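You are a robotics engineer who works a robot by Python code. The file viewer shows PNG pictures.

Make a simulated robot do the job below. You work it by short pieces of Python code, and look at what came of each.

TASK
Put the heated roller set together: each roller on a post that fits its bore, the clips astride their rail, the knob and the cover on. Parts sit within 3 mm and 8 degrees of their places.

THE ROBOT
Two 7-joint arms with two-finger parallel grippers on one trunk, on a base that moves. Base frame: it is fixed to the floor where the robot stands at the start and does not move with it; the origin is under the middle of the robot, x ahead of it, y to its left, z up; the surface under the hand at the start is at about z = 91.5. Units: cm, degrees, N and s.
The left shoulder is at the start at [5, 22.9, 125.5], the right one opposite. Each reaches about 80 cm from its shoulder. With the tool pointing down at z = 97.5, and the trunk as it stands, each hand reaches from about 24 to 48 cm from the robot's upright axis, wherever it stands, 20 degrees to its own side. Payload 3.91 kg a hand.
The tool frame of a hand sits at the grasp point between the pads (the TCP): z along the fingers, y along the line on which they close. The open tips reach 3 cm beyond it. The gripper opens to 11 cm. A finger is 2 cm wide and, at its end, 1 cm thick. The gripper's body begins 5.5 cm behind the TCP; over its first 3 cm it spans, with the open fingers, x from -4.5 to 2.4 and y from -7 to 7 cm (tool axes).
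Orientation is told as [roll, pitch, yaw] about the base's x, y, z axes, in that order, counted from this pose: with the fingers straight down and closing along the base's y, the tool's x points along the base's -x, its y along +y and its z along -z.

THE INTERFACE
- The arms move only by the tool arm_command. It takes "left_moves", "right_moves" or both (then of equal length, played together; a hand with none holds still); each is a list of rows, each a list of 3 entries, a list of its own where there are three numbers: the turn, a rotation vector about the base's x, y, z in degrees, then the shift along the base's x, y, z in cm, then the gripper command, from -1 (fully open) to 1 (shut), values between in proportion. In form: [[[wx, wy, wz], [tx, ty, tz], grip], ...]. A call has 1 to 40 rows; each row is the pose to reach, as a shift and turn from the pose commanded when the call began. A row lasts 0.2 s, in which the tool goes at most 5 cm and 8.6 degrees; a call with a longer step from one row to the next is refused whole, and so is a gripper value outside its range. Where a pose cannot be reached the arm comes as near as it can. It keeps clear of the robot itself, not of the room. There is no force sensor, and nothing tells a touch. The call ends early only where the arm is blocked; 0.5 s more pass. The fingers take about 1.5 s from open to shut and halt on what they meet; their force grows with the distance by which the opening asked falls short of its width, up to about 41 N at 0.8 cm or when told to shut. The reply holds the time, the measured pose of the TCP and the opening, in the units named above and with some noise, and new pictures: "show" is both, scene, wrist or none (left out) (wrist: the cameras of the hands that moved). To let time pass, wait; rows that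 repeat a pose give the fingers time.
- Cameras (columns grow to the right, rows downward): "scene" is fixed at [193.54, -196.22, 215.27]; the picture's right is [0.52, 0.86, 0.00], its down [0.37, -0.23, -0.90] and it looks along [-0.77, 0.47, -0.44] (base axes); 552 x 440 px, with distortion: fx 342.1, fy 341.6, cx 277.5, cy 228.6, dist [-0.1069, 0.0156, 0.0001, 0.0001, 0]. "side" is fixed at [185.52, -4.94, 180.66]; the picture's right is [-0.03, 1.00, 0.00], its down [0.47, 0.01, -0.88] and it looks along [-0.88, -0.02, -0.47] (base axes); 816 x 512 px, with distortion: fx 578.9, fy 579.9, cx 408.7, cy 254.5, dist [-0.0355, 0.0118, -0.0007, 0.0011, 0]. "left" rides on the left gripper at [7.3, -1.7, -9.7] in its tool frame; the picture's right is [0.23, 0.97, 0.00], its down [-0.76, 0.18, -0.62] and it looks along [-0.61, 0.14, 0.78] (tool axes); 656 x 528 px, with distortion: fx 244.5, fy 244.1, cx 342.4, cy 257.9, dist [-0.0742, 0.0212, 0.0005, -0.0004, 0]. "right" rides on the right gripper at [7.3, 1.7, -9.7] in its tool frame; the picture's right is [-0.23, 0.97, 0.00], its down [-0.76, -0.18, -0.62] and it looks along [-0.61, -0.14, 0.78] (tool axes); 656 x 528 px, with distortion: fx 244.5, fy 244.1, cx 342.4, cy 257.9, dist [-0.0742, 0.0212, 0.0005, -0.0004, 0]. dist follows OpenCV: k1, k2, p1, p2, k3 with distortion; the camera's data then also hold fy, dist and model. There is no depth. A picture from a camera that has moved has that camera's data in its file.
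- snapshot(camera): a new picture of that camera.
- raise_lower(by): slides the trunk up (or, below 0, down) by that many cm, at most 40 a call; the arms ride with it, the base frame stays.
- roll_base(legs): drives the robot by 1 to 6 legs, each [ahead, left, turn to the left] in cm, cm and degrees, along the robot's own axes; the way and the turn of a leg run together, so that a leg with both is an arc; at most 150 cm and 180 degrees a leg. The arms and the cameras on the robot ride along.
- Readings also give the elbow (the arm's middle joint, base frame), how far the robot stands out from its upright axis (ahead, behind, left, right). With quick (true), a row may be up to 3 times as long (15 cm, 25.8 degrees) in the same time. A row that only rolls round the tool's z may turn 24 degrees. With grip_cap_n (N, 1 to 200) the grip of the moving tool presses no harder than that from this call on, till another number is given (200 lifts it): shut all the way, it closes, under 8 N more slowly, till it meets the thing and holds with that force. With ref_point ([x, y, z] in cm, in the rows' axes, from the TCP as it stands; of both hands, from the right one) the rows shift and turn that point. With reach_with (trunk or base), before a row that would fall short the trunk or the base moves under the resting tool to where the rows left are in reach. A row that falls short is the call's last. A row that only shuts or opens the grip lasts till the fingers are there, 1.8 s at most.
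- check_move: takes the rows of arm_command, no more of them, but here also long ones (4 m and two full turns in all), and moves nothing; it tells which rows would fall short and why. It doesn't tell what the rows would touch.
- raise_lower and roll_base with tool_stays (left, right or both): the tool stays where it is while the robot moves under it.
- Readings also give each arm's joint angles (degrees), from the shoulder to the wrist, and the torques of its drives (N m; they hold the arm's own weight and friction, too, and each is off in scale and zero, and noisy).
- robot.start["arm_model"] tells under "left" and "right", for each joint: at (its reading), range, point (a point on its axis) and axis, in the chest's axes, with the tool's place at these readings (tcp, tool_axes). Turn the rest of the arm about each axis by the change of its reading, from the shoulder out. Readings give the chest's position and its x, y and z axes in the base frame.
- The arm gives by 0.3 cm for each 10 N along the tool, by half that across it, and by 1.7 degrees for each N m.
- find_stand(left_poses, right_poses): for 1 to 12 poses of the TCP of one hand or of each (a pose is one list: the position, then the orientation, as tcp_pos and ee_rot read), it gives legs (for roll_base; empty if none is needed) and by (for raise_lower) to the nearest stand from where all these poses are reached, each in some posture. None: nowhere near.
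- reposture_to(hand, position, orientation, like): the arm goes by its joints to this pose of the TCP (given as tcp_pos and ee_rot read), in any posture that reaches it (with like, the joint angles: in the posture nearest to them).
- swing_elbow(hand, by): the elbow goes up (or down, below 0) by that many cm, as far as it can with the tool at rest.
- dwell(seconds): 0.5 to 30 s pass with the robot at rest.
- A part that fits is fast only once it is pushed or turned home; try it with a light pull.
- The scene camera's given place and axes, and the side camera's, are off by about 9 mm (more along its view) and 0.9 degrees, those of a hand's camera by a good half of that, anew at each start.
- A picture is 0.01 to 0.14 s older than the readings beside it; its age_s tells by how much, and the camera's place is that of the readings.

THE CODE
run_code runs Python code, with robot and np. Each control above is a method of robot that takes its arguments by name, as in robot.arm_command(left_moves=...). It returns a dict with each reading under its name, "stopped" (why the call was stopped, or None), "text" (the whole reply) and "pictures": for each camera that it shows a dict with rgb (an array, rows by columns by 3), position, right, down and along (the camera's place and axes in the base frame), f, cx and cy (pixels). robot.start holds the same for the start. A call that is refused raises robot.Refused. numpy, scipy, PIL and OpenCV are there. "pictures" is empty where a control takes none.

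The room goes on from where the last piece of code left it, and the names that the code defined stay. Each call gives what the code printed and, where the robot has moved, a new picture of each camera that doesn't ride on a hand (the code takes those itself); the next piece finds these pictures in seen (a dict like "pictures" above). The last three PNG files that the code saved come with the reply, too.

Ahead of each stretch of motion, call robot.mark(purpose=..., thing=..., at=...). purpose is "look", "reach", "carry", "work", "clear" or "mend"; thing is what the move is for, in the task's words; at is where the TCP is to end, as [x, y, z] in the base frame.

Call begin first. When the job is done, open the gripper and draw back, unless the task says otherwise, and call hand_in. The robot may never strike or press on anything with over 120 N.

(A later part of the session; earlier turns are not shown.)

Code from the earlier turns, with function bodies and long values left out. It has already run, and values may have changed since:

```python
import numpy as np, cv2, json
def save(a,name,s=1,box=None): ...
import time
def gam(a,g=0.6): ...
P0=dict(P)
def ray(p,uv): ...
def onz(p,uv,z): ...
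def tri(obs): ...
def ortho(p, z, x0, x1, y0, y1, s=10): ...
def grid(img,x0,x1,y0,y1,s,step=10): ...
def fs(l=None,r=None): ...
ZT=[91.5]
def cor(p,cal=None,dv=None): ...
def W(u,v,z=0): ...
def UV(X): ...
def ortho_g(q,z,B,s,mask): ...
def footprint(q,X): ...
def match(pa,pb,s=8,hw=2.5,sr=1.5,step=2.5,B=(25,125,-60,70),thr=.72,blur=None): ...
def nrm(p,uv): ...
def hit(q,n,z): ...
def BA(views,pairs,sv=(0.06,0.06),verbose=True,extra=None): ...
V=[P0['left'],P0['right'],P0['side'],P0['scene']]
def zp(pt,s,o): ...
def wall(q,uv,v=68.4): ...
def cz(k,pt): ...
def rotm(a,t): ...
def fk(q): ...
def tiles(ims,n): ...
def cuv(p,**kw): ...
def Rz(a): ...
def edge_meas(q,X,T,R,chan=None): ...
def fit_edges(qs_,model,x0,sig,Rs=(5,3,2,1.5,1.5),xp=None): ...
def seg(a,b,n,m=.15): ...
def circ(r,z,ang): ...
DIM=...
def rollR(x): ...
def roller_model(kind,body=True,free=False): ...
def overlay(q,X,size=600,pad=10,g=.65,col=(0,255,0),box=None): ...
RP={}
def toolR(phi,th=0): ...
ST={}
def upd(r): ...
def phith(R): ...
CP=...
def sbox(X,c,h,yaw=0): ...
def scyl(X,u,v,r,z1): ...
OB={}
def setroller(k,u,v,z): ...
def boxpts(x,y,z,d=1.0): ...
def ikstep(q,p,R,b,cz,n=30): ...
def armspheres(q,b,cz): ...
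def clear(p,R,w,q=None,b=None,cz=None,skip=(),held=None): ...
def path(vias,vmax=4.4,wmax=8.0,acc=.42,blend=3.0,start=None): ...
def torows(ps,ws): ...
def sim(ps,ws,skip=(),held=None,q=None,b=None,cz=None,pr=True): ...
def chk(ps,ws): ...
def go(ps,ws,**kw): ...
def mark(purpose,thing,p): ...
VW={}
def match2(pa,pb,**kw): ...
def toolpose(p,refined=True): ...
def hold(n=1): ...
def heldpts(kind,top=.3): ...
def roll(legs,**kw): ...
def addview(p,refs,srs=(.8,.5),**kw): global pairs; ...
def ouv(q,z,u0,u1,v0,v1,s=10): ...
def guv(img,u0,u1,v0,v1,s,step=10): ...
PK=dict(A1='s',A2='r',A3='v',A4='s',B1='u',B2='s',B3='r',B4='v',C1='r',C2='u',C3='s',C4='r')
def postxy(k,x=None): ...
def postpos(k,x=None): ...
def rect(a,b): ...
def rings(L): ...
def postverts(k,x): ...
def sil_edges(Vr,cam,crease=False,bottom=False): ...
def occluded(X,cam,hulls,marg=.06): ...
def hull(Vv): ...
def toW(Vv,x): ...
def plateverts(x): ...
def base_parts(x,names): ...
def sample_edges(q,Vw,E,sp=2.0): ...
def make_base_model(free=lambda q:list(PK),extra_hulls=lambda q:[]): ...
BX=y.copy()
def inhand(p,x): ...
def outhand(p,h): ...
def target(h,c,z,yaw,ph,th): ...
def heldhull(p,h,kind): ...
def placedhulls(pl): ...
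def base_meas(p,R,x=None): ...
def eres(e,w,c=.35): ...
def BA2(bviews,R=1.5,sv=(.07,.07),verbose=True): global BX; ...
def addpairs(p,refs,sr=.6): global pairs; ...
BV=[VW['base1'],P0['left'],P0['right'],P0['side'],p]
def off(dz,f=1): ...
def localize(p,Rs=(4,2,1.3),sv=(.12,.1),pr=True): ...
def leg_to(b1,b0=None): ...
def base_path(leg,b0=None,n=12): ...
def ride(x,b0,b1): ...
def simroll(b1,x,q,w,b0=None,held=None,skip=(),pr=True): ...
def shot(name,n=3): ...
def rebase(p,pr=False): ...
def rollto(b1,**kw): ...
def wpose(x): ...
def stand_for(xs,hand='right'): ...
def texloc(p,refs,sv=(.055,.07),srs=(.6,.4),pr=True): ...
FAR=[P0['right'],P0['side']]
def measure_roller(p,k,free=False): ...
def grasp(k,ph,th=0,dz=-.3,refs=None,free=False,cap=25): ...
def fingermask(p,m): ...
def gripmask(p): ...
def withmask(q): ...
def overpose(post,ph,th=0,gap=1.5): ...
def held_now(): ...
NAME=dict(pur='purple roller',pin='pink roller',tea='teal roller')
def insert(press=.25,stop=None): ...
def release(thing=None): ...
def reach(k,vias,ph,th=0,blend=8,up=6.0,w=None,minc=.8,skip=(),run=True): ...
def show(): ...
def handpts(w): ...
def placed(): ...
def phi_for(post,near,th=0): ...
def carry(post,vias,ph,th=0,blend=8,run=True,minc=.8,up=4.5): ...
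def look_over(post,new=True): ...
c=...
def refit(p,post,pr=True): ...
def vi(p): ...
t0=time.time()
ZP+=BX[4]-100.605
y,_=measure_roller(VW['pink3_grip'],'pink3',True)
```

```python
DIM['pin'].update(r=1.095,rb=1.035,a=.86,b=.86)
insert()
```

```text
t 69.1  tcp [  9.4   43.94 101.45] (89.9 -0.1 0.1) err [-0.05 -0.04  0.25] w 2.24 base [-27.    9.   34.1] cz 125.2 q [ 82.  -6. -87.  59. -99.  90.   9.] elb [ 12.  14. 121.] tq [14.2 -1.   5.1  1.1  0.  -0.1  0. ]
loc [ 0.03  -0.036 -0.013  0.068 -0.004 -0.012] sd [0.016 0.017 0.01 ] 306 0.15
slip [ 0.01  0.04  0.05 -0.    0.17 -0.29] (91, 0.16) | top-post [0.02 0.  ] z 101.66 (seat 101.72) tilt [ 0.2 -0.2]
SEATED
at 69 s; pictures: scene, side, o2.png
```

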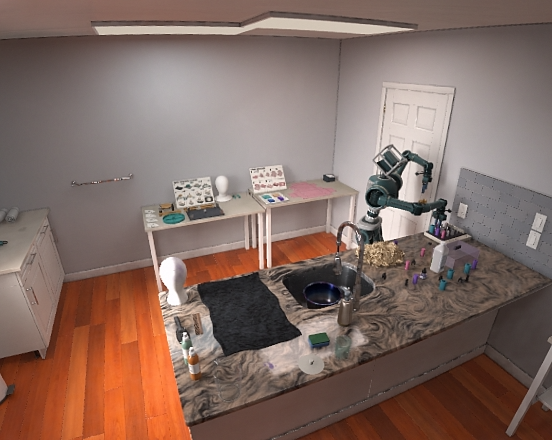

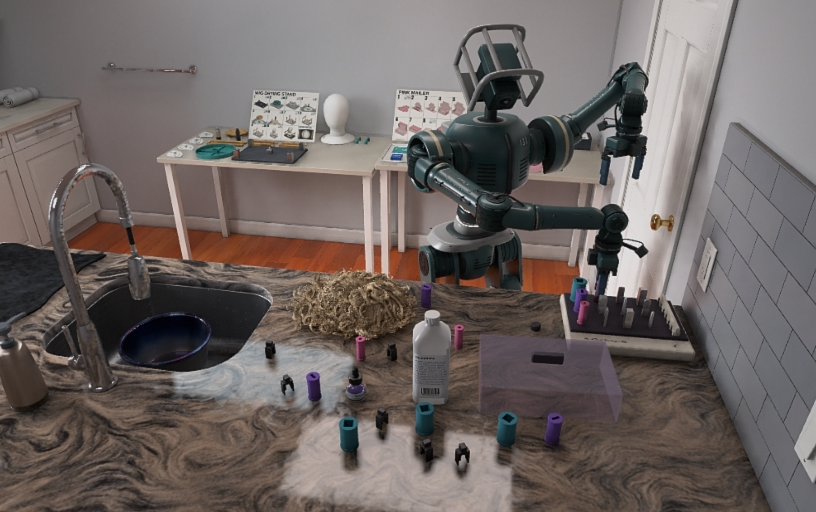

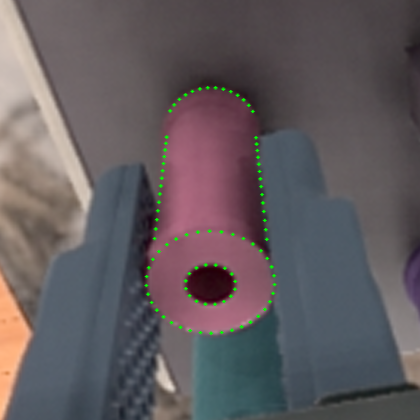

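```python
placed()
us_=cuv(P0['side'])
for k in('pur1','pur3','pur4','pink1','pink2','teal2','teal3','teal4'):
    x0=RP[k].copy(); x0[2]=ZT[0]+6; x0[0]+=.3
    RP[k],sd,e=fit_edges(us_,roller_model(k[:3],False),x0,[.5,.5,.01,15 if k[:3]!='pin' else .01,.01,.01],Rs=(2,1.5,1.2,1)); setroller(k,*RP[k][:3]); print(k,RP[k][:4].round(2),e)
for k,c in list(CP.items()): CP[k]=c=(c[0]+.25,c[1]+.05,c[2]); OB[k]=lambda X,c=c:sbox(X,[c[0],c[1],93],[1.2,.75,2.7],c[2])
g=VW['pink3_pre']; save(gam(g['f32'],.7),'o1.png',1.6,(100,0,656,320))
def quick_arm(tcp,R,S):
    w=tcp-19*R[:,2]; d=np.linalg.norm(w-S); e=(w-S)/d; dd=min(d,61); a=(31.06**2-30.07**2+dd*dd)/(2*dd); h=np.sqrt(max(31.06**2-a*a,0))
    up=np.array([0,0,1.])-e*e[2]; up/=np.linalg.norm(up); out=np.cross(e,up); E=S+a*e+h*(.5*up+.866*out); L=np.linspace(0,1,12)[:,None]
    return d,np.vstack([E+L*(w-E),w+L[::3]*(tcp-w)*.5]),np.r_[5,np.full(9,3.6),4.6,4.6,3.6,3.3,3.3]
def best_grasp(c,zc,back,w,phis,skip,us=-4.6,czs=(125.5,115.5),ths=range(0,60,5)):
    out=[]; HP=handpts(w)[::2]; obs={k:f for k,f in OB.items() if k not in skip and k in('bottle','dropper','cover','table','teal2','teal3','teal4','pur3','pur4','c3','c4','c5','c6')}
    for th in ths:
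        b=None
        for ph in phis:
            R=toolR(ph,th); t=np.r_[c,zc]-back*R[:,2]; X=HP@R.T+t; ch=min((f(X).min(),k) for k,f in obs.items())
            for cz in czs:
                for dv in range(-24,25,4):
                    S=np.array([us,(t-19*R[:,2])[1]+dv,cz]); d,C,r=quick_arm(t,R,S)
                    if d>59.6: continue
                    ca=min(((obs[k](C)-r).min(),k) for k in('bottle','dropper') if k in obs); m=min(ch,ca); sc=min(m[0],2.5)-.05*d-.01*(125.5-cz)
                    if b is None or sc>b[0]: b=(sc,th,ph,cz,round(S[1]),round(d,1),round(m[0],1),m[1])
        if b: out.append(b[1:])
    return out
gone=['teal2','teal3','teal4','pur3','pur4']
for k in gone: print(k,best_grasp(RP[k][:2],96.8,0,6,range(-70,71,10),[k])[:6])
for k in('c3','c4','c5','c6'):
    c=CP[k]; f=lambda a:(a+90)%180-90
    print(k,'across legs',best_grasp(c[:2],93.6,2.2,4,[f(c[2]+90)],gone+[k])[:5]); print(k,'along',best_grasp(c[:2],95.2,2.4,3,[f(c[2])],gone+[k])[:5])
```

```text
pur1 [13.11 -2.84 97.45 63.43] (60, 0.18)
pur3 [ 54.81 -22.11  97.45  54.37] (59, 0.1)
pur4 [ 58.78  29.8   97.45 -59.7 ] (59, 0.13)
pink1 [30.77  7.84 97.45 -2.92] (50, 0.21)
pink2 [ 39.71 -15.15  97.45   2.41] (52, 0.16)
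teal2 [ 67.29 -10.82  97.45   9.95] (72, 0.1)
teal3 [60.43  3.51 97.45 24.09] (72, 0.12)
teal4 [ 60.38  20.39  97.45 -34.63] (72, 0.09)
Traceback (most recent call last):
  File "code40", line 28, in <module>
    for k in gone: print(k,best_grasp(RP[k][:2],96.8,0,6,range(-70,71,10),[k])[:6])
                           ~~~~~~~~~~^^^^^^^^^^^^^^^^^^^^^^^^^^^^^^^^^^^^^^^^^
  File "code40", line 23, in best_grasp
    ca=min(((obs[k](C)-r).min(),k) for k in('bottle','dropper') if k in obs); m=min(ch,ca); sc=min(m[0],2.5)-.05*d-.01*(125.5-cz)
  File "code40", line 23, in <genexpr>
    ca=min(((obs[k](C)-r).min(),k) for k in('bottle','dropper') if k in obs); m=min(ch,ca); sc=min(m[0],2.5)-.05*d-.01*(125.5-cz)
             ~~~~~~~~~^~
ValueError: operands could not be broadcast together with shapes (16,) (15,)
at 69 s; pictures: o1.png
```

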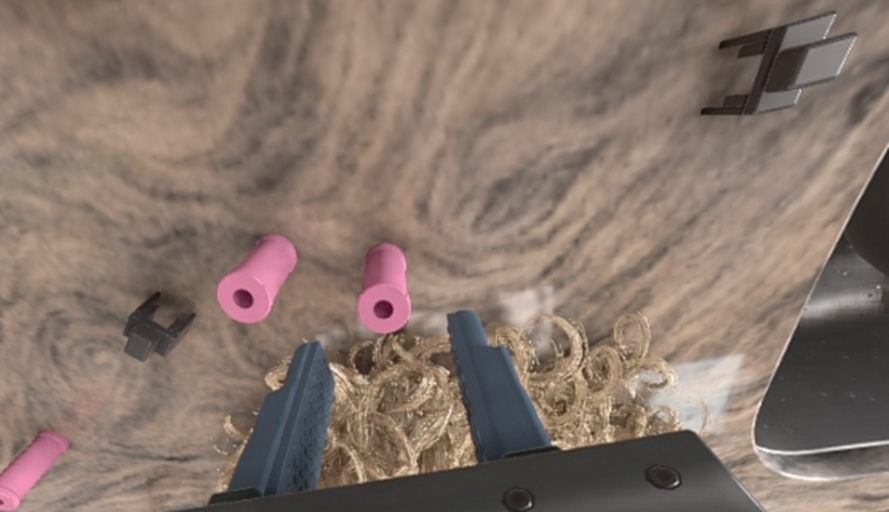

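```python
def quick_arm(tcp,R,S):
    w=tcp-19*R[:,2]; d=np.linalg.norm(w-S); e=(w-S)/d; dd=min(d,61); a=(31.06**2-30.07**2+dd*dd)/(2*dd); h=np.sqrt(max(31.06**2-a*a,0))
    up=np.array([0,0,1.])-e*e[2]; up/=np.linalg.norm(up); out=np.cross(e,up); E=S+a*e+h*(.5*up+.866*out); L=np.linspace(0,1,12)[:,None]
    return d,np.vstack([E+L*(w-E),w+L[::3]*(tcp-w)*.5]),np.r_[5,5,np.full(9,3.6),4.6,4.6,3.6,3.3,3.3]
for k in gone: print(k,best_grasp(RP[k][:2],96.8,0,6,range(-70,71,10),[k])[:6])
for k in('c3','c4','c5','c6'):
    c=CP[k]; f=lambda a:(a+90)%180-90
    print(k,'across legs',best_grasp(c[:2],93.6,2.2,4,[f(c[2]+90)],gone+[k])[:5]); print(k,'along',best_grasp(c[:2],95.2,2.4,3,[f(c[2])],gone+[k])[:5])
```

```text
teal2 [(45, 0, 115.5, -11, np.float64(58.7), np.float64(2.8), 'table'), (50, 0, 115.5, -11, np.float64(57.7), np.float64(2.9), 'table'), (55, 20, 115.5, -16, np.float64(57.8), np.float64(2.8), 'dropper')]
teal3 [(20, 30, 115.5, -4, np.float64(59.5), np.float64(-0.4), 'bottle'), (25, -30, 125.5, 12, np.float64(59.3), np.float64(-0.8), 'bottle'), (30, -30, 125.5, 8, np.float64(58.1), np.float64(-1.5), 'bottle'), (35, -50, 125.5, 12, np.float64(59.5), np.float64(-1.2), 'bottle'), (40, -60, 115.5, 14, np.float64(59.1), np.float64(-0.6), 'bottle'), (45, -60, 115.5, 15, np.float64(58.5), np.float64(-0.6), 'bottle')]
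teal4 [(20, 0, 125.5, 20, np.float64(59.5), np.float64(2.6), 'table'), (25, 0, 125.5, 20, np.float64(58.1), np.float64(2.6), 'table'), (30, 40, 125.5, 14, np.float64(59.0), np.float64(2.5), 'cover'), (35, 40, 125.5, 13, np.float64(58.1), np.float64(2.0), 'cover'), (40, 30, 125.5, 14, np.float64(56.2), np.float64(1.5), 'cover'), (45, 0, 125.5, 20, np.float64(53.8), np.float64(1.0), 'cover')]
pur3 [(0, -70, 115.5, -22, np.float64(59.4), np.float64(2.8), 'table'), (5, 30, 125.5, -23, np.float64(58.8), np.float64(2.6), 'c3'), (10, 30, 125.5, -24, np.float64(57.4), np.float64(2.7), 'table'), (15, 30, 125.5, -25, np.float64(56.1), np.float64(2.6), 'table'), (20, 30, 125.5, -25, np.float64(54.9), np.float64(2.6), 'c3'), (25, 30, 125.5, -26, np.float64(53.7), np.float64(2.6), 'c3')]
pur4 [(15, 0, 125.5, 30, np.float64(59.4), np.float64(2.6), 'table'), (20, 0, 125.5, 30, np.float64(57.9), np.float64(2.5), 'cover'), (25, 0, 125.5, 30, np.float64(56.5), np.float64(1.9), 'cover'), (30, 50, 125.5, 23, np.float64(58.6), np.float64(1.7), 'cover'), (35, 60, 125.5, 20, np.float64(59.4), np.float64(1.5), 'cover'), (40, 60, 125.5, 19, np.float64(59.0), np.float64(1.3), 'cover')]
c3 across legs [(0, 46, 125.5, -29, np.float64(59.5), np.float64(1.8), 'table'), (5, 46, 125.5, -30, np.float64(58.3), np.float64(1.7), 'table'), (10, 46, 125.5, -31, np.float64(57.1), np.float64(1.6), 'table'), (15, 46, 125.5, -33, np.float64(55.9), np.float64(1.5), 'table'), (20, 46, 125.5, -34, np.float64(54.8), np.float64(1.5), 'table')]
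c3 along [(0, -44, 125.5, -29, np.float64(59.2), np.float64(3.6), 'table'), (5, -44, 125.5, -27, np.float64(57.9), np.float64(3.5), 'table'), (10, -44, 125.5, -26, np.float64(56.6), np.float64(3.4), 'table'), (15, -44, 125.5, -25, np.float64(55.4), np.float64(3.3), 'table'), (20, -44, 125.5, -24, np.float64(54.3), np.float64(3.3), 'table')]
c4 across legs [(40, 65, 115.5, -18, np.float64(59.5), np.float64(0.5), 'dropper'), (45, 65, 115.5, -19, np.float64(59.1), np.float64(-0.3), 'dropper'), (50, 65, 115.5, -20, np.float64(58.7), np.float64(-1.2), 'dropper'), (55, 65, 115.5, -21, np.float64(58.5), np.float64(-0.8), 'dropper')]
c4 along [(20, -25, 125.5, -2, np.float64(59.2), np.float64(1.1), 'bottle'), (25, -25, 125.5, -2, np.float64(57.8), np.float64(-0.6), 'bottle'), (30, -25, 125.5, -1, np.float64(56.5), np.float64(-2.0), 'bottle'), (35, -25, 125.5, 0, np.float64(55.4), np.float64(-2.9), 'bottle'), (40, -25, 125.5, 0, np.float64(54.3), np.float64(-3.3), 'bottle')]
c5 across legs []
c5 along [(50, 37, 115.5, -5, np.float64(59.1), np.float64(0.0), 'bottle'), (55, 37, 115.5, -6, np.float64(58.4), np.float64(0.4), 'bottle')]
c6 across legs [(45, 26, 115.5, 9, np.float64(59.0), np.float64(-4.1), 'bottle'), (50, 26, 115.5, -3, np.float64(58.5), np.float64(-5.0), 'bottle'), (55, 26, 115.5, 16, np.float64(58.4), np.float64(-5.4), 'bottle')]
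c6 along []
at 69 s; pictures: none, as the robot has not moved
```

```python
def go(ps,ws,tol=.7,**kw):
    ws=np.broadcast_to(ws,(len(ps),))
    for i in range(0,len(ps),40):
        r=robot.arm_command(right_moves=torows(ps[i:i+40],ws[i:i+40]),**kw); upd(r); x=ps[i:i+40][-1]
        ST['cp']=x[:3].copy(); ST['ph'],ST['th']=x[3],x[4]; ST['cR']=toolR(x[3],x[4]); ST['cw']=ws[i:i+40][-1]
        if r['stopped'] or np.linalg.norm(ST['p']-ST['cp'])>tol: print('!!',r['text'][-250:]); show(); return False
    show(); return True
release(); c=hold()[0]
if reach('pur1',[[c[0],c[1],108.5,c[3],0],[15,8,108,91,0]],91,blend=[3,8]):
    grasp('pur1',91,refs=FAR+[P0['left']])
```

```text
t 69.8  tcp [  9.45  44.04 101.55] (89.9 -0.1 0.1) err [0.   0.07 0.2 ] w 3.23 base [-27.    9.   34.1] cz 125.2 q [ 82.  -6. -86.  59. -99.  90.   9.] elb [ 12.  14. 121.] tq [15.8 -0.   5.9  1.1  0.1  0.   0. ]
sim n 15 err 0.0 q [ 73.  92. -81. 142. -96.  85.  -7.] elbow [  8. -32. 125.] [(0.5, 'pink3', 0), (2.0, 'B2', 0), (3.0, 'pur1', 14), (3.0, 'teal1', 0), (3.7, 'A3', 0)]
t 73.2  tcp [ 13.14  -2.99 103.09] (90.8 -0.1 0.2) err [ 0.03 -0.15 -0.06] w 5.28 base [-27.    9.   34.1] cz 125.2 q [ 71.  92. -80. 142. -96.  84.  -6.] elb [  8. -32. 125.] tq [4.4 2.8 5.1 1.1 0.  0.  0. ]
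tex [ 0.01 -0.01  0.07] sd [0.02 0.02 0.01] 131 0.35
pur1 [13.136 -2.777 97.484 58.684] [1.43  1.378 1.666 0.625 6.125] (98, 0.16)
sim n 5 err 0.01 q [  64.   89.  -87.  139. -108.   76.   -5.] elbow [  9. -31. 124.] [(1.3, 'wig', 2), (2.6, 'table', 4), (14.2, 'pink1', 4), (17.9, 'cover', 4), (18.9, 'c1', 4)]
t 75.8  tcp [13.12 -2.9  97.26] (90.9 -0.2 0.1) err [-0.02 -0.12  0.11] w 2.87 base [-27.    9.   34.1] cz 125.2 q [  63.   88.  -86.  139. -108.   76.   -4.] elb [  9. -31. 124.] tq [ 5.   4.8  5.   1.7  0.  -0.   0.1]
tex [ 0.05  0.03 -0.03] sd [0.01 0.02 0.01] 191 0.4
pur1 [13.237 -2.768 97.5   59.229] [1.43  1.378 1.666 0.625 6.065] (90, 0.17)
in hand [ 0.006  0.035 -0.276]
at 76 s; pictures: scene, side, o1.png
```

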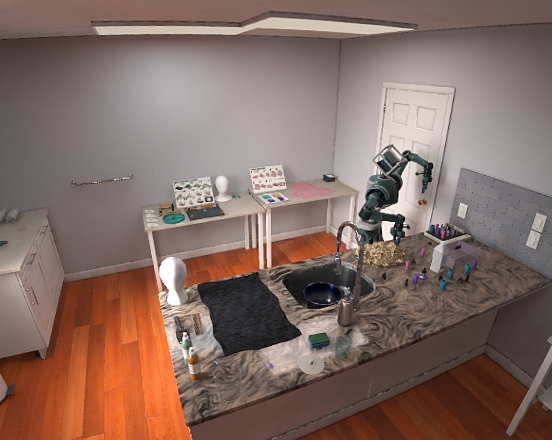

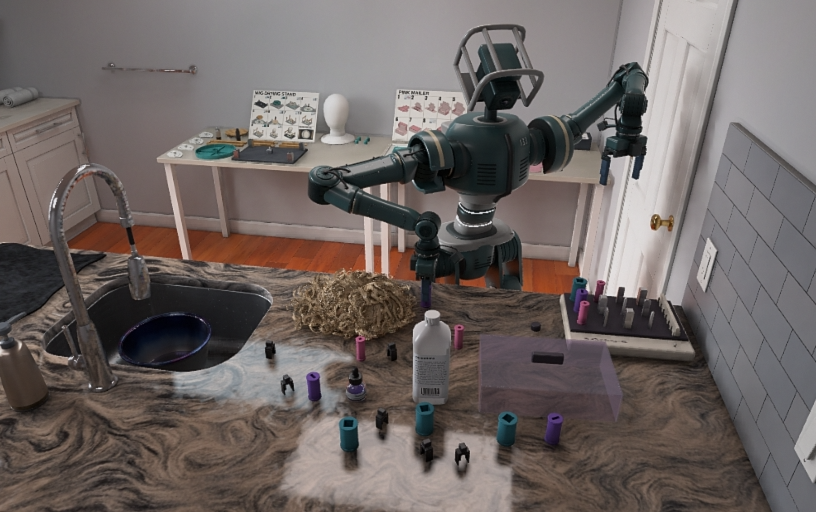

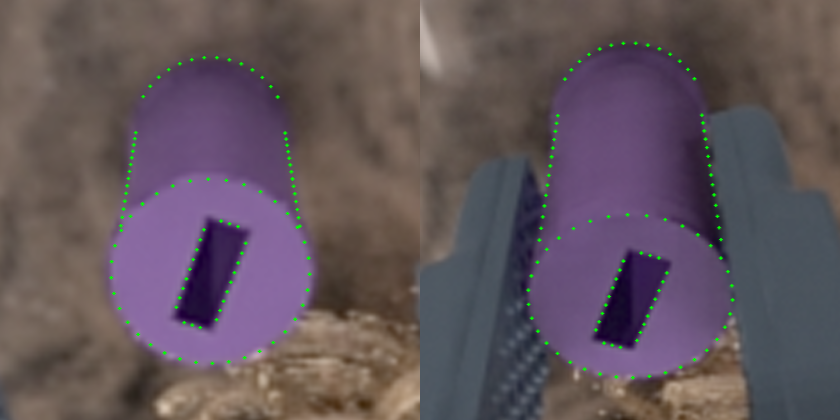

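```python
def base_meas(p,R,x=None):
    x=BX if x is None else x; q=withmask(cuv(p)); pl=p.get('placed',{}); hh=([heldhull(p,*p['held'])] if 'held' in p else [])
    H=placedhulls(pl); m=make_base_model(lambda q:[k for k in PK if k not in pl],lambda q:H+hh); xv=x.copy()
    X,T,w=m(xv,q,xv); ex=[]
    for i,(post,k) in enumerate(pl.items()):
        xr=np.r_[postpos(post,x),ZP+6,x[2]+(90 if PK[post]=='v' else 0),0,0]; Xr,Tr,wr=roller_model(k[:3],False)(xr,q,xr)
        ok=~occluded(Xr,q['position'],H[:i]+H[i+1:]+hh,.2)&(((Xr-q['position'])@q['along'])>3); ex.append((Xr[ok],Tr[ok],wr[ok]*.45))
    XE=np.vstack([e[0] for e in ex]) if ex else np.zeros((0,3))
    if ex: X=np.vstack([X,XE]); T=np.vstack([T]+[e[1] for e in ex]); w=np.concatenate([w]+[e[2] for e in ex])
    mm,n,wt=edge_meas(q,X,T,R); return (lambda y:np.vstack([m(y,q,xv)[0],XE])),mm,n,wt*w
c=hold()[0]; mark('carry','purple roller',np.r_[postpos('B4'),ZP+5.7])
ps=path([[c[0],c[1],106,91,0],[21,6,111,91,0]],blend=5); q,e,best=sim(ps,2.9,held=held_now())
b1=np.array([-28,8.5,62.]); simroll(b1,ps[-1],q,2.9,held=held_now())
go(ps,0); rollto(b1)
if not ST['r']['stopped']: carry('B4',[],122)
```

```text
sim n 7 err 0.0 q [ 81.  68. -70. 120. -87. 102.  -6.] elbow [ 17. -23. 124.] [(1.5, 'wig', 0), (1.6, 'table', 0), (10.8, 'pink1', 6), (13.9, 'cover', 6), (19.5, 'c1', 0)]
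roll: body u max -6.5 left arm v max 59.5 hand ends [ 15.8  28.3 111.  118.9   0. ] [(8.2, 'pur2'), (9.3, 'teal1'), (9.7, 'pink4'), (10.4, 'base')]
t 77.6  tcp [ 20.9    6.04 111.01] (90.9 -0.2 0.1) err [-0.1   0.04  0.01] w 2.85 base [-27.    9.   34.1] cz 126.0 q [ 81.  68. -71. 120. -88. 101.  -5.] elb [ 17. -23. 124.] tq [9.9 1.8 6.6 0.1 0.1 0.1 0.1]
t 79.5  tcp [ 15.83  27.81 111.14] (118.3 -0.0 0.1) err [0. 0. 0.] w 2.85 base [-27.6   8.3  61.2] cz 125.8 q [ 81.  68. -71. 120. -88. 101.  -5.] elb [ 26.  -0. 124.] tq [ 8.9  2.3  6.4  0.5  0.  -0.  -0. ]
sim n 10 err 0.02 q [  86.   15.  -78.   49. -100.   96.  -29.] elbow [ 15.  25. 124.] [(1.2, 'B4', 9), (1.9, 'wall', 9), (3.3, 'A4', 9), (3.4, 'C4', 9), (3.5, 'B3', 9)]
phi 123.2 at seat [(1.35, 'A4'), (1.54, 'C4'), (1.87, 'wall')]
t 82.0  tcp [ 14.72  55.19 107.58] (122.8 -0.4 0.4) err [-0.04 -0.09 -0.01] w 2.85 base [-27.6   8.3  61.2] cz 125.8 q [  86.   16.  -78.   50. -101.   96.  -29.] elb [ 15.  25. 124.] tq [17.7  0.9  5.4  1.5  0.2  0.  -0. ]
loc [ 0.036 -0.078 -0.004 -0.005 -0.062  0.061] sd [0.033 0.031 0.026] 209 0.14
grip bias [-0.02  0.05  0.07  0.    0.04  0.16] (91, 0.17) now [-0.02  0.06  0.09 -0.02  0.09  0.11] (97, 0.21)
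tilt [-0.14 -0.31] gap 1.27 shift [-0.07   0.122] turn 0.3
at 82 s; pictures: scene, side, o1.png
```

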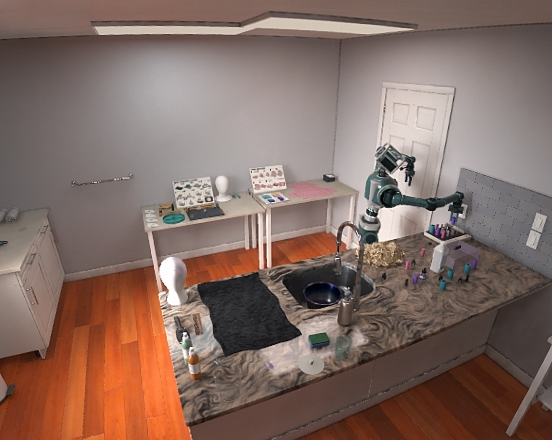

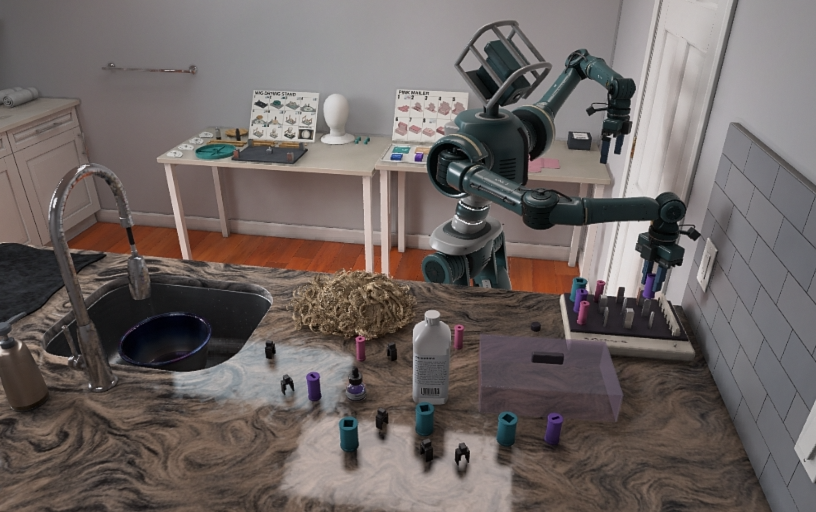

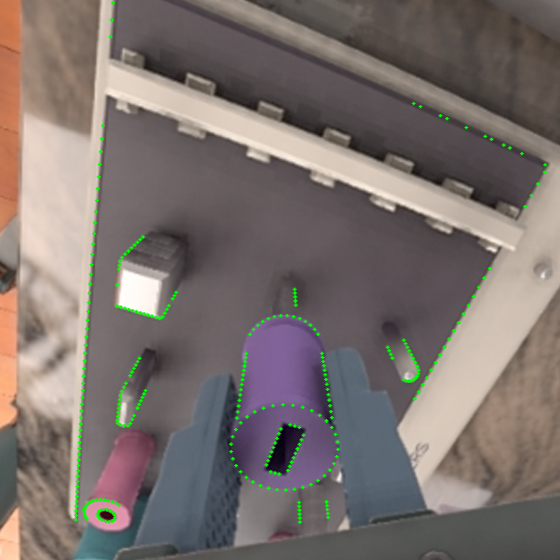

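```python
if insert():
    placed(); release(); c=hold()[0]
    if reach('pink2',[[c[0],c[1],108.5,c[3],0],[30,15,109,60,0],[39,-10,108,25,0]],20,blend=[3,15,6]):
        grasp('pink2',20,refs=FAR+[VW['pink3_pre']])
```

```text
t 84.2  tcp [ 14.75  55.46 101.48] (123.3 -0.3 0.2) err [0.01 0.17 0.29] w 2.85 base [-27.6   8.2  61.2] cz 125.8 q [  80.   15.  -80.   47. -103.   90.  -31.] elb [ 14.  25. 121.] tq [15.8  0.4  4.2  0.9 -0.3 -0.5 -0. ]
loc [ 0.018 -0.015  0.019  0.06  -0.008 -0.   ] sd [0.024 0.025 0.016] 214 0.16
slip [-0.06  0.15  0.22  0.51  1.23 -0.26] (82, 0.17) | top-post [-0.01  0.32] z 101.99 (seat 101.72) tilt [ 1.2 -0.5]
CHECK
at 84 s; pictures: scene, side, o2.png
```

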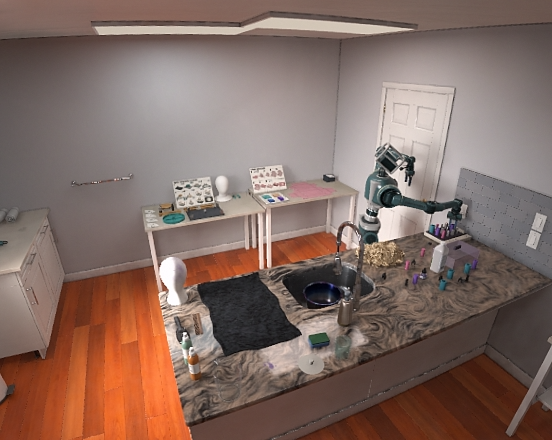

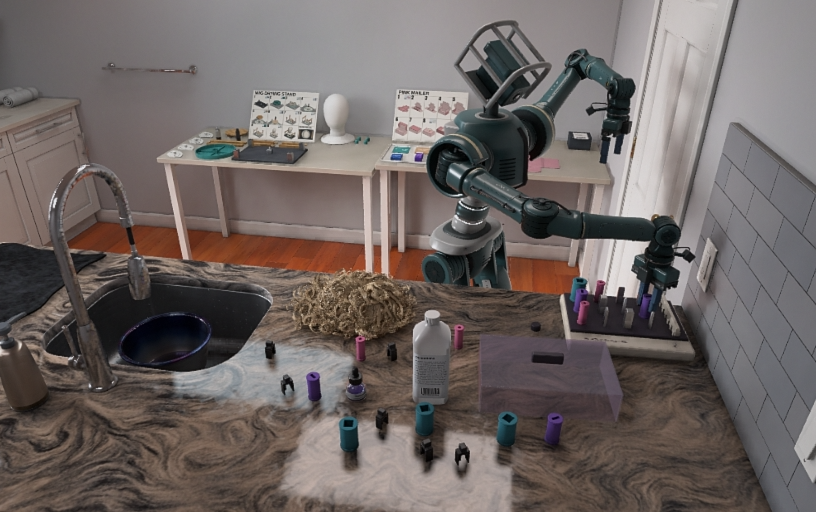

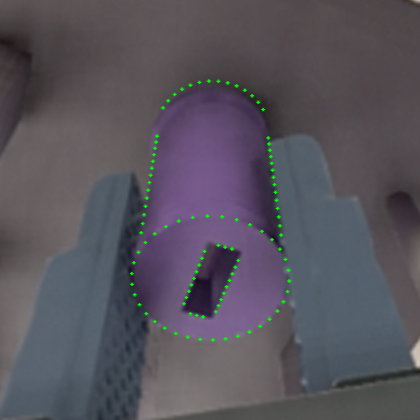

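```python
def seatcheck(p):
    k=ST['k']; kind=k[:3]; post=ST['post']; q=cuv(p); x0=outhand(p,ST['H']); m=roller_model(kind)
    y2,sd,e=fit_edges(q,m,x0,[.01,.01,.5,10 if kind!='pin' else .01,1,1] if ST['th']<12 else [.3,.3,.05,10 if kind!='pin' else .01,1,1],Rs=(8,5,3,2,1.5))
    print('slip',(y2-x0).round(2),e,'| top-post',(y2[:2]-postpos(post)).round(2),'z',y2[2].round(2),'(seat %.2f)'%(ZP+6),'tilt',y2[4:].round(1))
    good=abs(y2[2]-ZP-6)<.17 and e[0]>50 and e[1]<.5 and np.linalg.norm(y2[:2]-postpos(post))<.25 and np.linalg.norm((y2-x0)[:3])<.3; print('SEATED' if good else 'CHECK')
    save(overlay(q,m(y2,q,y2)[0],420,30),'o2.png'); return good
def insert(press=.25):
    k=ST['k']; kind=k[:3]; post=ST['post']; x0=ST['x']; d=ST['d']; c0=hold()[0]; gap=x0[2]-6-BX[4]; tot=x0[2]-6-ZP+press
    dy=ST['dy']; rel=(x0[:2]-c0[:2]); d=d-(Rz(dy)[:2,:2]@rel-rel); dt=.6*(postpos(post)-x0[:2]-ST['d'])
    zs=[gap*.3,gap-.5,gap-.2,gap+.15,gap+.6,gap+1.5,gap+2.7,gap+3.8,tot-.5,tot]
    ps=np.array([c0+np.r_[d+dt*np.clip((z-gap)/4,0,1),-z,dy,0] for z in zs]); ok=go(ps,0)
    p=shot(k+'_home',2); p['held']=(ST['H'],kind); XL=localize(p); return seatcheck(p)
if seatcheck(VW['pur1_home']):
    placed(); release(); c=hold()[0]
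    if reach('pink2',[[c[0],c[1],108.5,c[3],0],[30,15,109,60,0],[39,-10,108,25,0]],20,blend=[3,15,6]):
        grasp('pink2',20,refs=FAR+[VW['pink3_pre']])
```

```text
slip [-0.    0.    0.    0.15  0.02 -0.84] (90, 0.25) | top-post [0.05 0.17] z 101.77 (seat 101.72) tilt [-0.  -1.1]
SEATED
t 84.9  tcp [ 14.79  55.33 101.34] (123.3 -0.3 0.2) err [0.04 0.05 0.  ] w 3.83 base [-27.6   8.3  61.2] cz 125.8 q [  80.   15.  -80.   47. -103.   90.  -30.] elb [ 14.  26. 121.] tq [17.1  0.3  4.8  2.   0.   0.   0. ]
sim n 21 err 0.01 q [ 74. 122. -93.  84. -80.  75.   2.] elbow [ 12. -24. 130.] [(0.5, 'pur1', 0), (1.6, 'A4', 0), (1.8, 'C4', 0), (1.9, 'wall', 0), (2.9, 'B3', 0)]
t 89.6  tcp [ 39.88 -15.03 103.09] (20.2 -0.2 -0.2) err [ 0.17  0.12 -0.06] w 4.68 base [-27.6   8.3  61.2] cz 125.8 q [ 75. 122. -93.  82. -80.  76.   1.] elb [ 12. -24. 129.] tq [-1.7  5.1  6.2 -0.6 -0.1 -0.1  0. ]
tex [-0.02 -0.05  0.02] sd [0.01 0.01 0.01] 775 0.2
pink2 [ 39.656 -15.125  97.473   2.412] [1.095 1.035 0.86  0.86  5.84 ] (90, 0.35)
sim n 5 err 0.02 q [  78.  119. -105.   82.  -80.   66.    1.] elbow [ 13. -23. 128.] [(2.6, 'table', 4), (3.4, 'c1', 4), (5.2, 'wig', 3), (5.9, 'dropper', 4), (10.4, 'bottle', 2)]
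t 91.7  tcp [ 39.63 -15.03  97.03] (19.9 -0.2 -0.0) err [-0.02  0.1  -0.12] w 2.23 base [-27.6   8.3  61.2] cz 125.5 q [  77.  118. -104.   81.  -79.   66.    1.] elb [ 13. -23. 128.] tq [-1.6  4.5  6.2 -0.4  0.   0.   0.1]
tex [-0.03 -0.01  0.02] sd [0.01 0.   0.  ] 902 0.22
pink2 [ 39.596 -15.004  97.45    2.412] [1.095 1.035 0.86  0.86  5.751] (86, 0.23)
in hand [-0.038  0.025 -0.36 ]
at 92 s; pictures: scene, side, o2.png, o1.png
```

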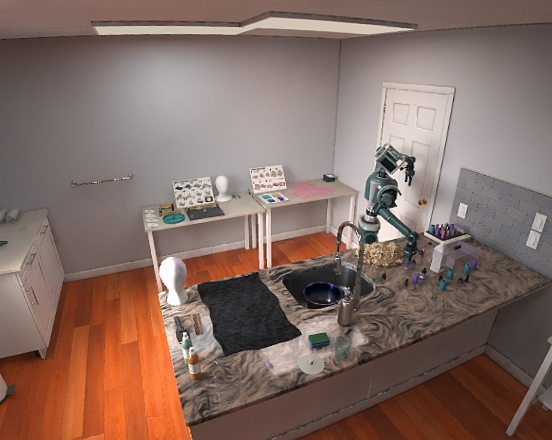

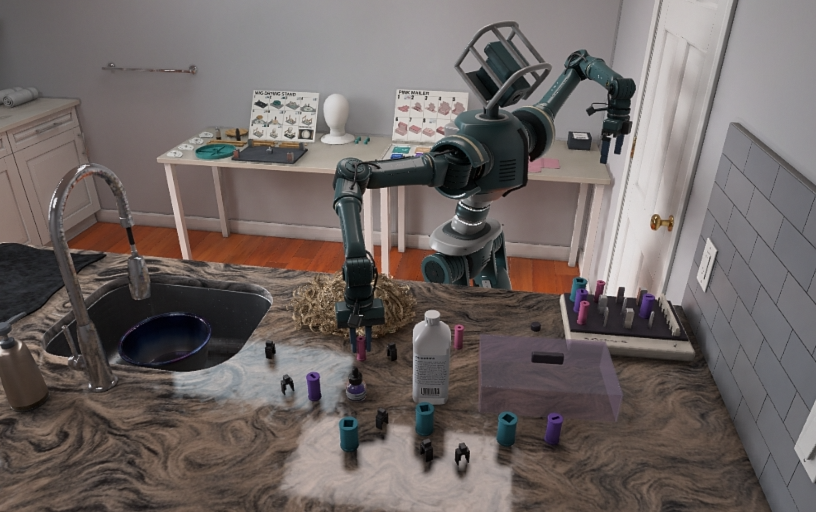

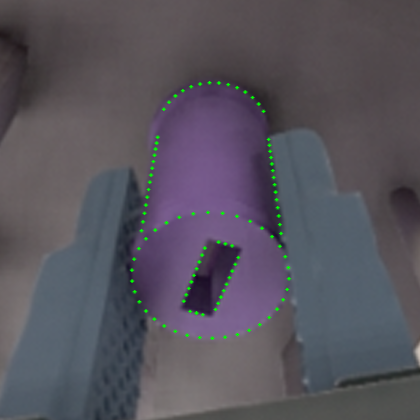

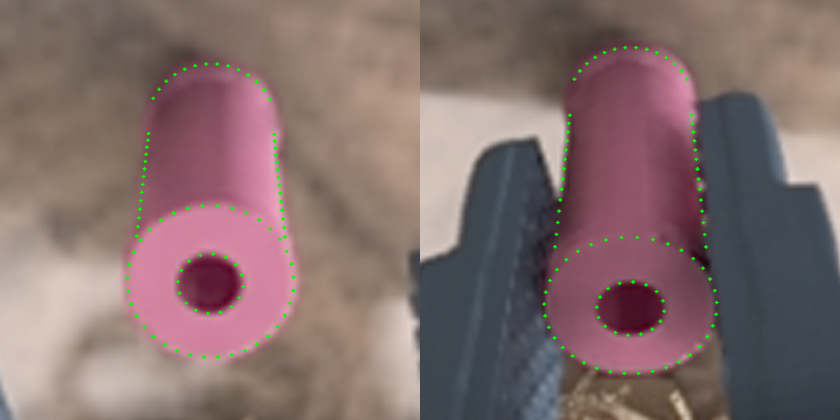

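```python
def look_over(post,new=True):
    k=ST['k']; kind=k[:3]
    if new: p=shot(k+'_over'); ST['H0']=ST['H']
    else: p=VW[k+'_over']; ST['H']=ST['H0']
    p['held']=(ST['H'],kind); XL=localize(p); q=cuv(p); m=roller_model(kind); rebase(p)
    yw=10 if kind!='pin' else .01; sg=[.01,.01,.5,yw,3,3] if ST['th']<12 else [.3,.3,.02,yw,2,2]
    g=VW[k+'_grip']; xg=outhand(g,ST['H0']); yg,_,eg=fit_edges(cuv(g),m,xg,sg); x0=outhand(p,ST['H0']); y2,sd,e=fit_edges(q,m,x0,sg,Rs=(8,5,3,2,1.5,1.5))
    Rr=toolpose(p)[1]@toolpose(g)[1].T; b=yg-xg; b=np.r_[Rr@b[:3],b[3],(Rr@np.r_[b[4:],0])[:2]]; s=y2-x0-b
    print('slip',s.round(2),e); x0=x0.copy(); x0[:3]+=s[:3]; x0[3]=y2[3]
    ST['H']=inhand(p,x0); bot=x0[:3]+rollR(x0)@[0,0,-6]; ST['d']=postpos(post)-bot[:2]; ST['x']=x0; ST['post']=post
    sym={'pin':0,'pur':180,'tea':90}[kind]; want=BX[2]+(90 if PK[post]=='v' else 0); ST['dy']=((want-x0[3]+sym/2)%sym-sym/2) if sym else 0
    print('tilt',x0[4:].round(2),'gap',round(bot[2]-BX[4],2),'shift',ST['d'].round(3),'turn',round(ST['dy'],2))
    ST['fine']=np.hypot(*s[4:])<1.8 and e[1]<.35 and np.linalg.norm(ST['d'])<.35 and abs(ST['dy'])<3 and bot[2]-BX[4]>.7
    save(overlay(q,np.vstack([XL,m(x0,q,x0)[0]]),480,box=(340,160,150)),'o1.png')
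c=hold()[0]
if carry('B3',[[c[0],c[1],109,20,0],[27,15,111,55,0]],90,blend=[5,20]) and ST['fine']: insert()
```

```text
sim n 22 err 0.02 q [  80.   27.  -70.   70. -104.  101.   12.] elbow [ 19.  20. 121.] [(1.2, 'B3', 21), (1.7, 'table', 0), (3.1, 'pur1', 21), (3.4, 'pink4', 16), (3.5, 'pur2', 16)]
phi 90 at seat [(1.51, 'A3'), (1.63, 'C3'), (3.36, 'pur1')]
t 96.6  tcp [ 14.79  49.7  107.7 ] (90.0 0.0 0.4) err [-0.1  -0.05  0.19] w 2.22 base [-27.6   8.3  61.2] cz 126.1 q [  80.   28.  -72.   71. -103.  100.   12.] elb [ 19.  20. 122.] tq [16.   1.1  6.6  1.9  0.1 -0.   0.1]
loc [-0.025  0.041  0.073  0.044 -0.014  0.063] sd [0.03  0.029 0.021] 238 0.13
slip [ 0.    0.    0.01 -0.    1.39  0.02] (92, 0.22)
tilt [ 0.29 -0.47] gap 1.56 shift [0.015 0.003] turn 0
t 98.9  tcp [ 14.95  49.79 101.22] (89.8 0.1 0.4) err [0.07 0.05 0.12] w 2.22 base [-27.6   8.2  61.2] cz 126.0 q [  75.   27.  -74.   70. -106.   93.   11.] elb [ 18.  20. 119.] tq [12.6  1.   4.1  1.9 -0.  -0.2  0.1]
loc [-0.072 -0.05   0.003  0.024 -0.01   0.001] sd [0.02  0.017 0.012] 277 0.29
slip [ 0.    0.   -0.    0.    0.19  0.3 ] (85, 0.17) | top-post [0.01 0.01] z 101.68 (seat 101.72) tilt [ 0.5 -0.1]
SEATED
at 99 s; pictures: scene, side, o1.png, o2.png
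```

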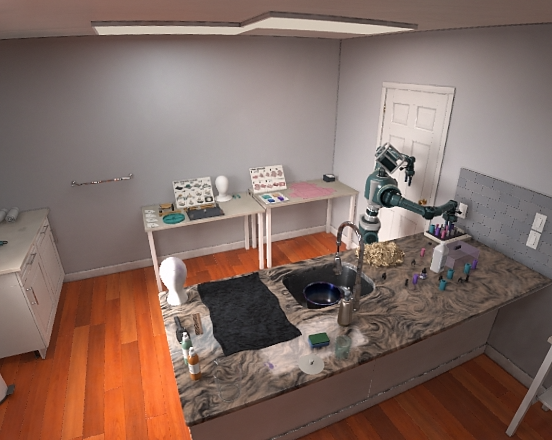

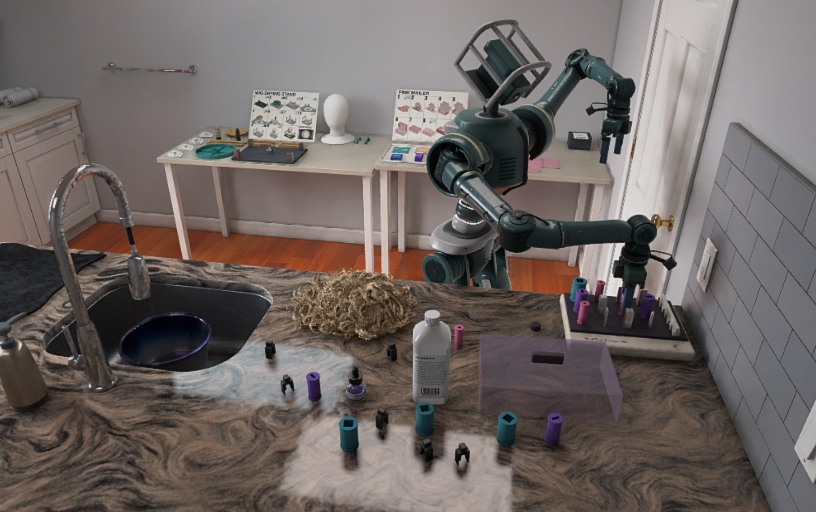

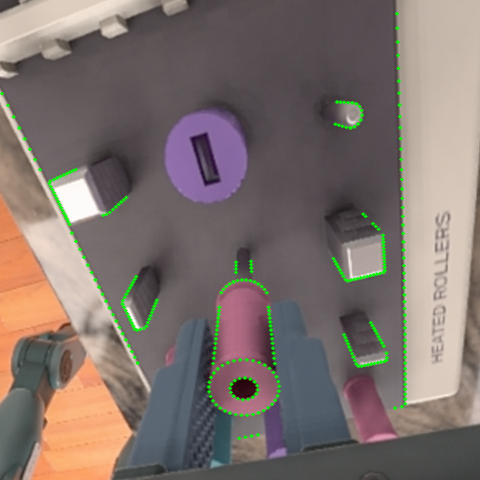

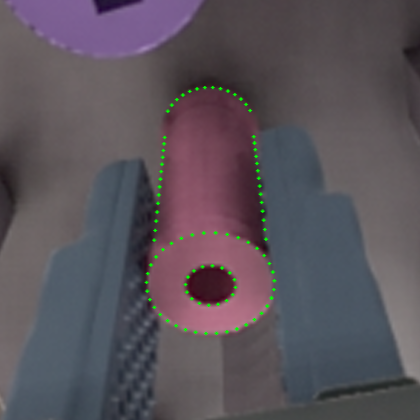

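```python
def reach(k,vias,ph,th=0,blend=8,up=6.0,w=None,minc=.8,skip=(),run=True):
    x=RP[k]; w=2*DIM[k[:3]]['r']+2.4 if w is None else w
    R=toolR(ph,th); end=np.r_[np.r_[x[:2],ZT[0]+(5.7 if th<12 else 5.3)]+(np.array([0,0,1.])-R[:,2])/2*up,ph,th]
    ps=path(list(vias)+[end],blend=blend); rise=ps[:,2]-ST['cp'][2]; i0=int(np.argmax(rise>4.5)) if (rise>4.5).any() else 0
    ws=np.interp(np.arange(len(ps)),[i0,min(len(ps)-1,i0+6)],[ST['cw'],w])
    q,e,best=sim(ps,ws,skip=skip); t=chk(ps,ws)
    if 'every row' not in t or min(v[0] for kk,v in best.items() if v[1]>1 and kk!=ST['k'])<minc or not run: print('not run:',t); return False
    mark('reach',NAME[k[:3]],[x[0],x[1],97.2])
    if not go(ps,ws): return False
    shot(k+'_pre'); return True
def grasp(k,refs=None,cap=25):
    refs=FAR if refs is None else refs; ph,th=ST['ph'],ST['th']; dz=-.3 if th<12 else -.7
    p=VW[k+'_pre']; texloc(p,refs); rebase(p); y,im1=measure_roller(p,k)
    if np.linalg.norm(y[:2]-RP[k][:2])>.6: print('far from expected'); save(im1,'o1.png'); return False
    RP[k][:4]=y[:4]; w=2*DIM[k[:3]]['r']
    ps=path([[y[0],y[1],ZT[0]+6+dz,ph,th]],vmax=2.5); ws=np.linspace(ST['cw'],w+1.5,len(ps)); _,_,best=sim(ps,ws,skip=(k,)); t=chk(ps,ws)
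    if min(v[0] for v in best.values())<.3 or 'every row' not in t: print('not run',t); return False
    if not go(np.vstack([ps,ps[-1]]),np.r_[ws,0],grip_cap_n=cap): return False
    g=shot(k+'_grip'); texloc(g,[p]+refs); y,im2=measure_roller(g,k); rebase(g)
    ST['H']=inhand(g,y); ST['k']=k; ST['y']=y; print('in hand',ST['H'][0].round(3)); save(np.hstack([im1,im2]),'o0.png',.7); del OB[k]; return True
placed(); release(); c=hold()[0]
if reach('pur3',[[c[0],c[1],108.5,c[3],0],[28,10,110,40,8],[42,-17,109,-12,19]],-18,21,blend=[3,15,10]):
    grasp('pur3',refs=[P0['side'],VW['pink3_pre'],VW['pink2_pre']])
```

```text
t 99.6  tcp [ 14.86  49.81 101.01] (89.8 -0.4 0.1) err [-0.02  0.07 -0.24] w 3.22 base [-27.6   8.3  61.2] cz 126.1 q [  75.   27.  -74.   69. -106.   93.   11.] elb [ 19.  20. 119.] tq [16.   1.9  5.9  2.5 -0.1 -0.   0. ]
sim n 23 err 0.01 q [  76.  107. -100.   50.  -80.   56.   24.] elbow [ 18. -19. 127.] [(0.5, 'pink2', 0), (1.9, 'A3', 0), (2.0, 'C3', 0), (2.4, 'pur3', 22), (3.4, 'dropper', 20)]
t 104.7  tcp [ 53.68 -21.82 102.33] (-18.2 20.7 0.1) err [-0.11 -0.04 -0.22] w 5.28 base [-27.6   8.3  61.2] cz 125.7 q [  78.  106. -101.   48.  -81.   57.   22.] elb [ 18. -18. 127.] tq [-0.8  3.8  5.4 -1.3 -0.2 -0.4  0. ]
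tex [ 0.01 -0.06  0.03] sd [0.02 0.02 0.01] 165 0.67
pur3 [ 54.784 -22.12   97.463  52.405] [1.43  1.378 1.666 0.625 6.021] (101, 0.26)
sim n 5 err 0.01 q [  84.   99. -122.   40.  -65.   47.   17.] elbow [ 20. -16. 125.] [(1.8, 'dropper', 4), (1.9, 'c3', 2), (2.0, 'table', 4), (11.2, 'teal2', 2), (12.6, 'c4', 4)]
t 107.1  tcp [ 54.84 -21.86  96.91] (-18.2 20.7 0.0) err [0.06 0.26 0.16] w 2.92 base [-27.6   8.3  61.2] cz 125.7 q [  82.   97. -124.   36.  -59.   48.   14.] elb [ 21. -15. 125.] tq [ 1.2  2.2  2.8 -2.6  0.  -0.2 -0. ]
tex [-0.03 -0.04  0.03] sd [0.01 0.01 0.  ] 439 0.21
pur3 [ 54.858 -21.946  97.497  52.045] [1.43  1.378 1.666 0.625 6.356] (89, 0.33)
in hand [ 0.158  0.037 -0.579]
at 107 s; pictures: scene, side, o0.png
```

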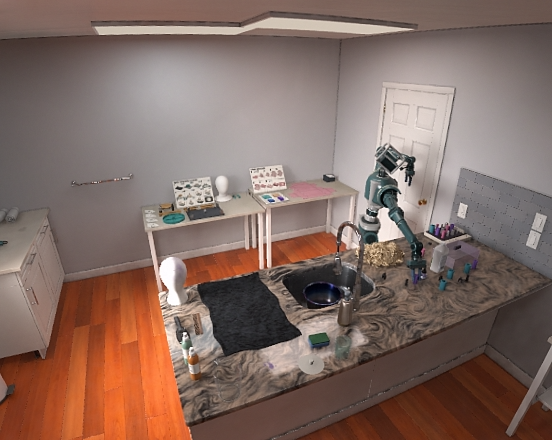

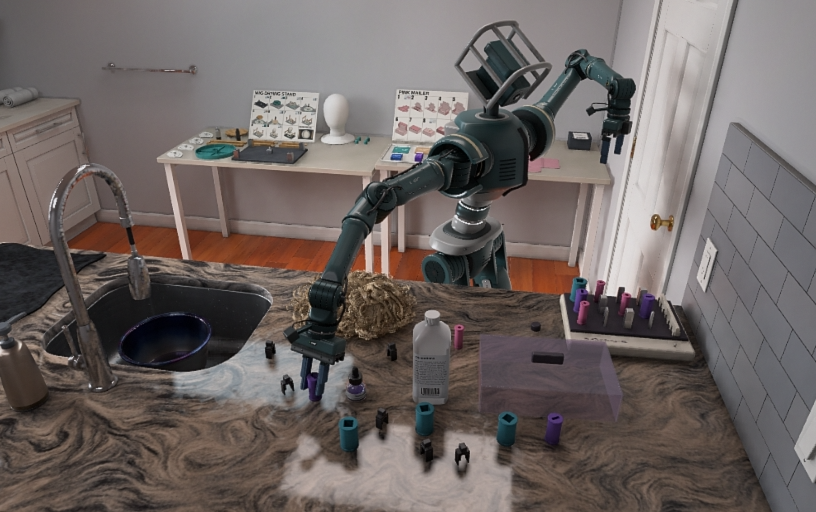

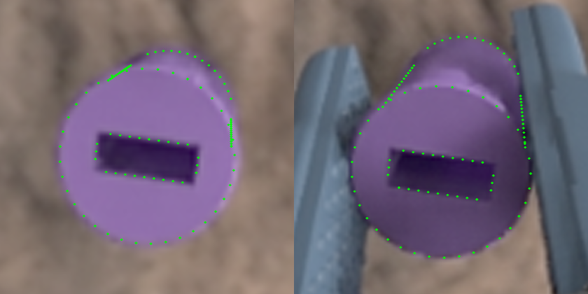

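```python
c=hold()[0]
ok=carry('C2',[[c[0]-2,c[1]+.5,107,c[3],21],[42,-16,111,-5,21],[28,10,112,45,21]],110,21,blend=[4,10,18])
p=VW['pur3_over']; q=cuv(p); x0=ST['x']; m=roller_model('pur'); y2,sd,e=fit_edges(q,m,x0,[.3,.3,.02,10,5,5]); print((y2-x0).round(2),sd.round(2),e); save(overlay(q,m(x0,q,x0)[0],480,14,g=.5),'o2.png')
```

```text
sim n 23 err 0.01 q [ 74.  51. -68.  90. -95.  79. -14.] elbow [ 25.   8. 121.] [(1.2, 'C2', 22), (1.7, 'table', 0), (3.1, 'c3', 0), (3.2, 'C3', 22), (3.2, 'dropper', 0)]
phi 111.3 at seat [(1.08, 'B2'), (2.05, 'C3'), (2.78, 'pink4')]
t 112.2  tcp [ 20.44  44.09 107.15] (111.0 20.9 0.4) err [-0.17 -0.23 -0.12] w 2.92 base [-27.6   8.3  61.2] cz 125.7 q [ 76.  53. -72.  91. -94.  76. -14.] elb [ 25.   8. 122.] tq [12.8  2.1  6.8  1.2  0.1 -0.4  0. ]
loc [-0.067 -0.083  0.037 -0.021  0.032 -0.059] sd [0.028 0.03  0.022] 335 0.2
slip [-0.01  0.   -0.01 -0.51 -0.49  2.08] (97, 0.29)
tilt [ 0.19 -0.4 ] gap 1.16 shift [0.101 0.279] turn -0.01
[ 0.   -0.    0.   -0.   -1.48 -0.4 ] [0.01 0.01 0.02 0.81 0.21 0.24] (96, 0.3)
at 112 s; pictures: scene, side, o1.png, o2.png
```

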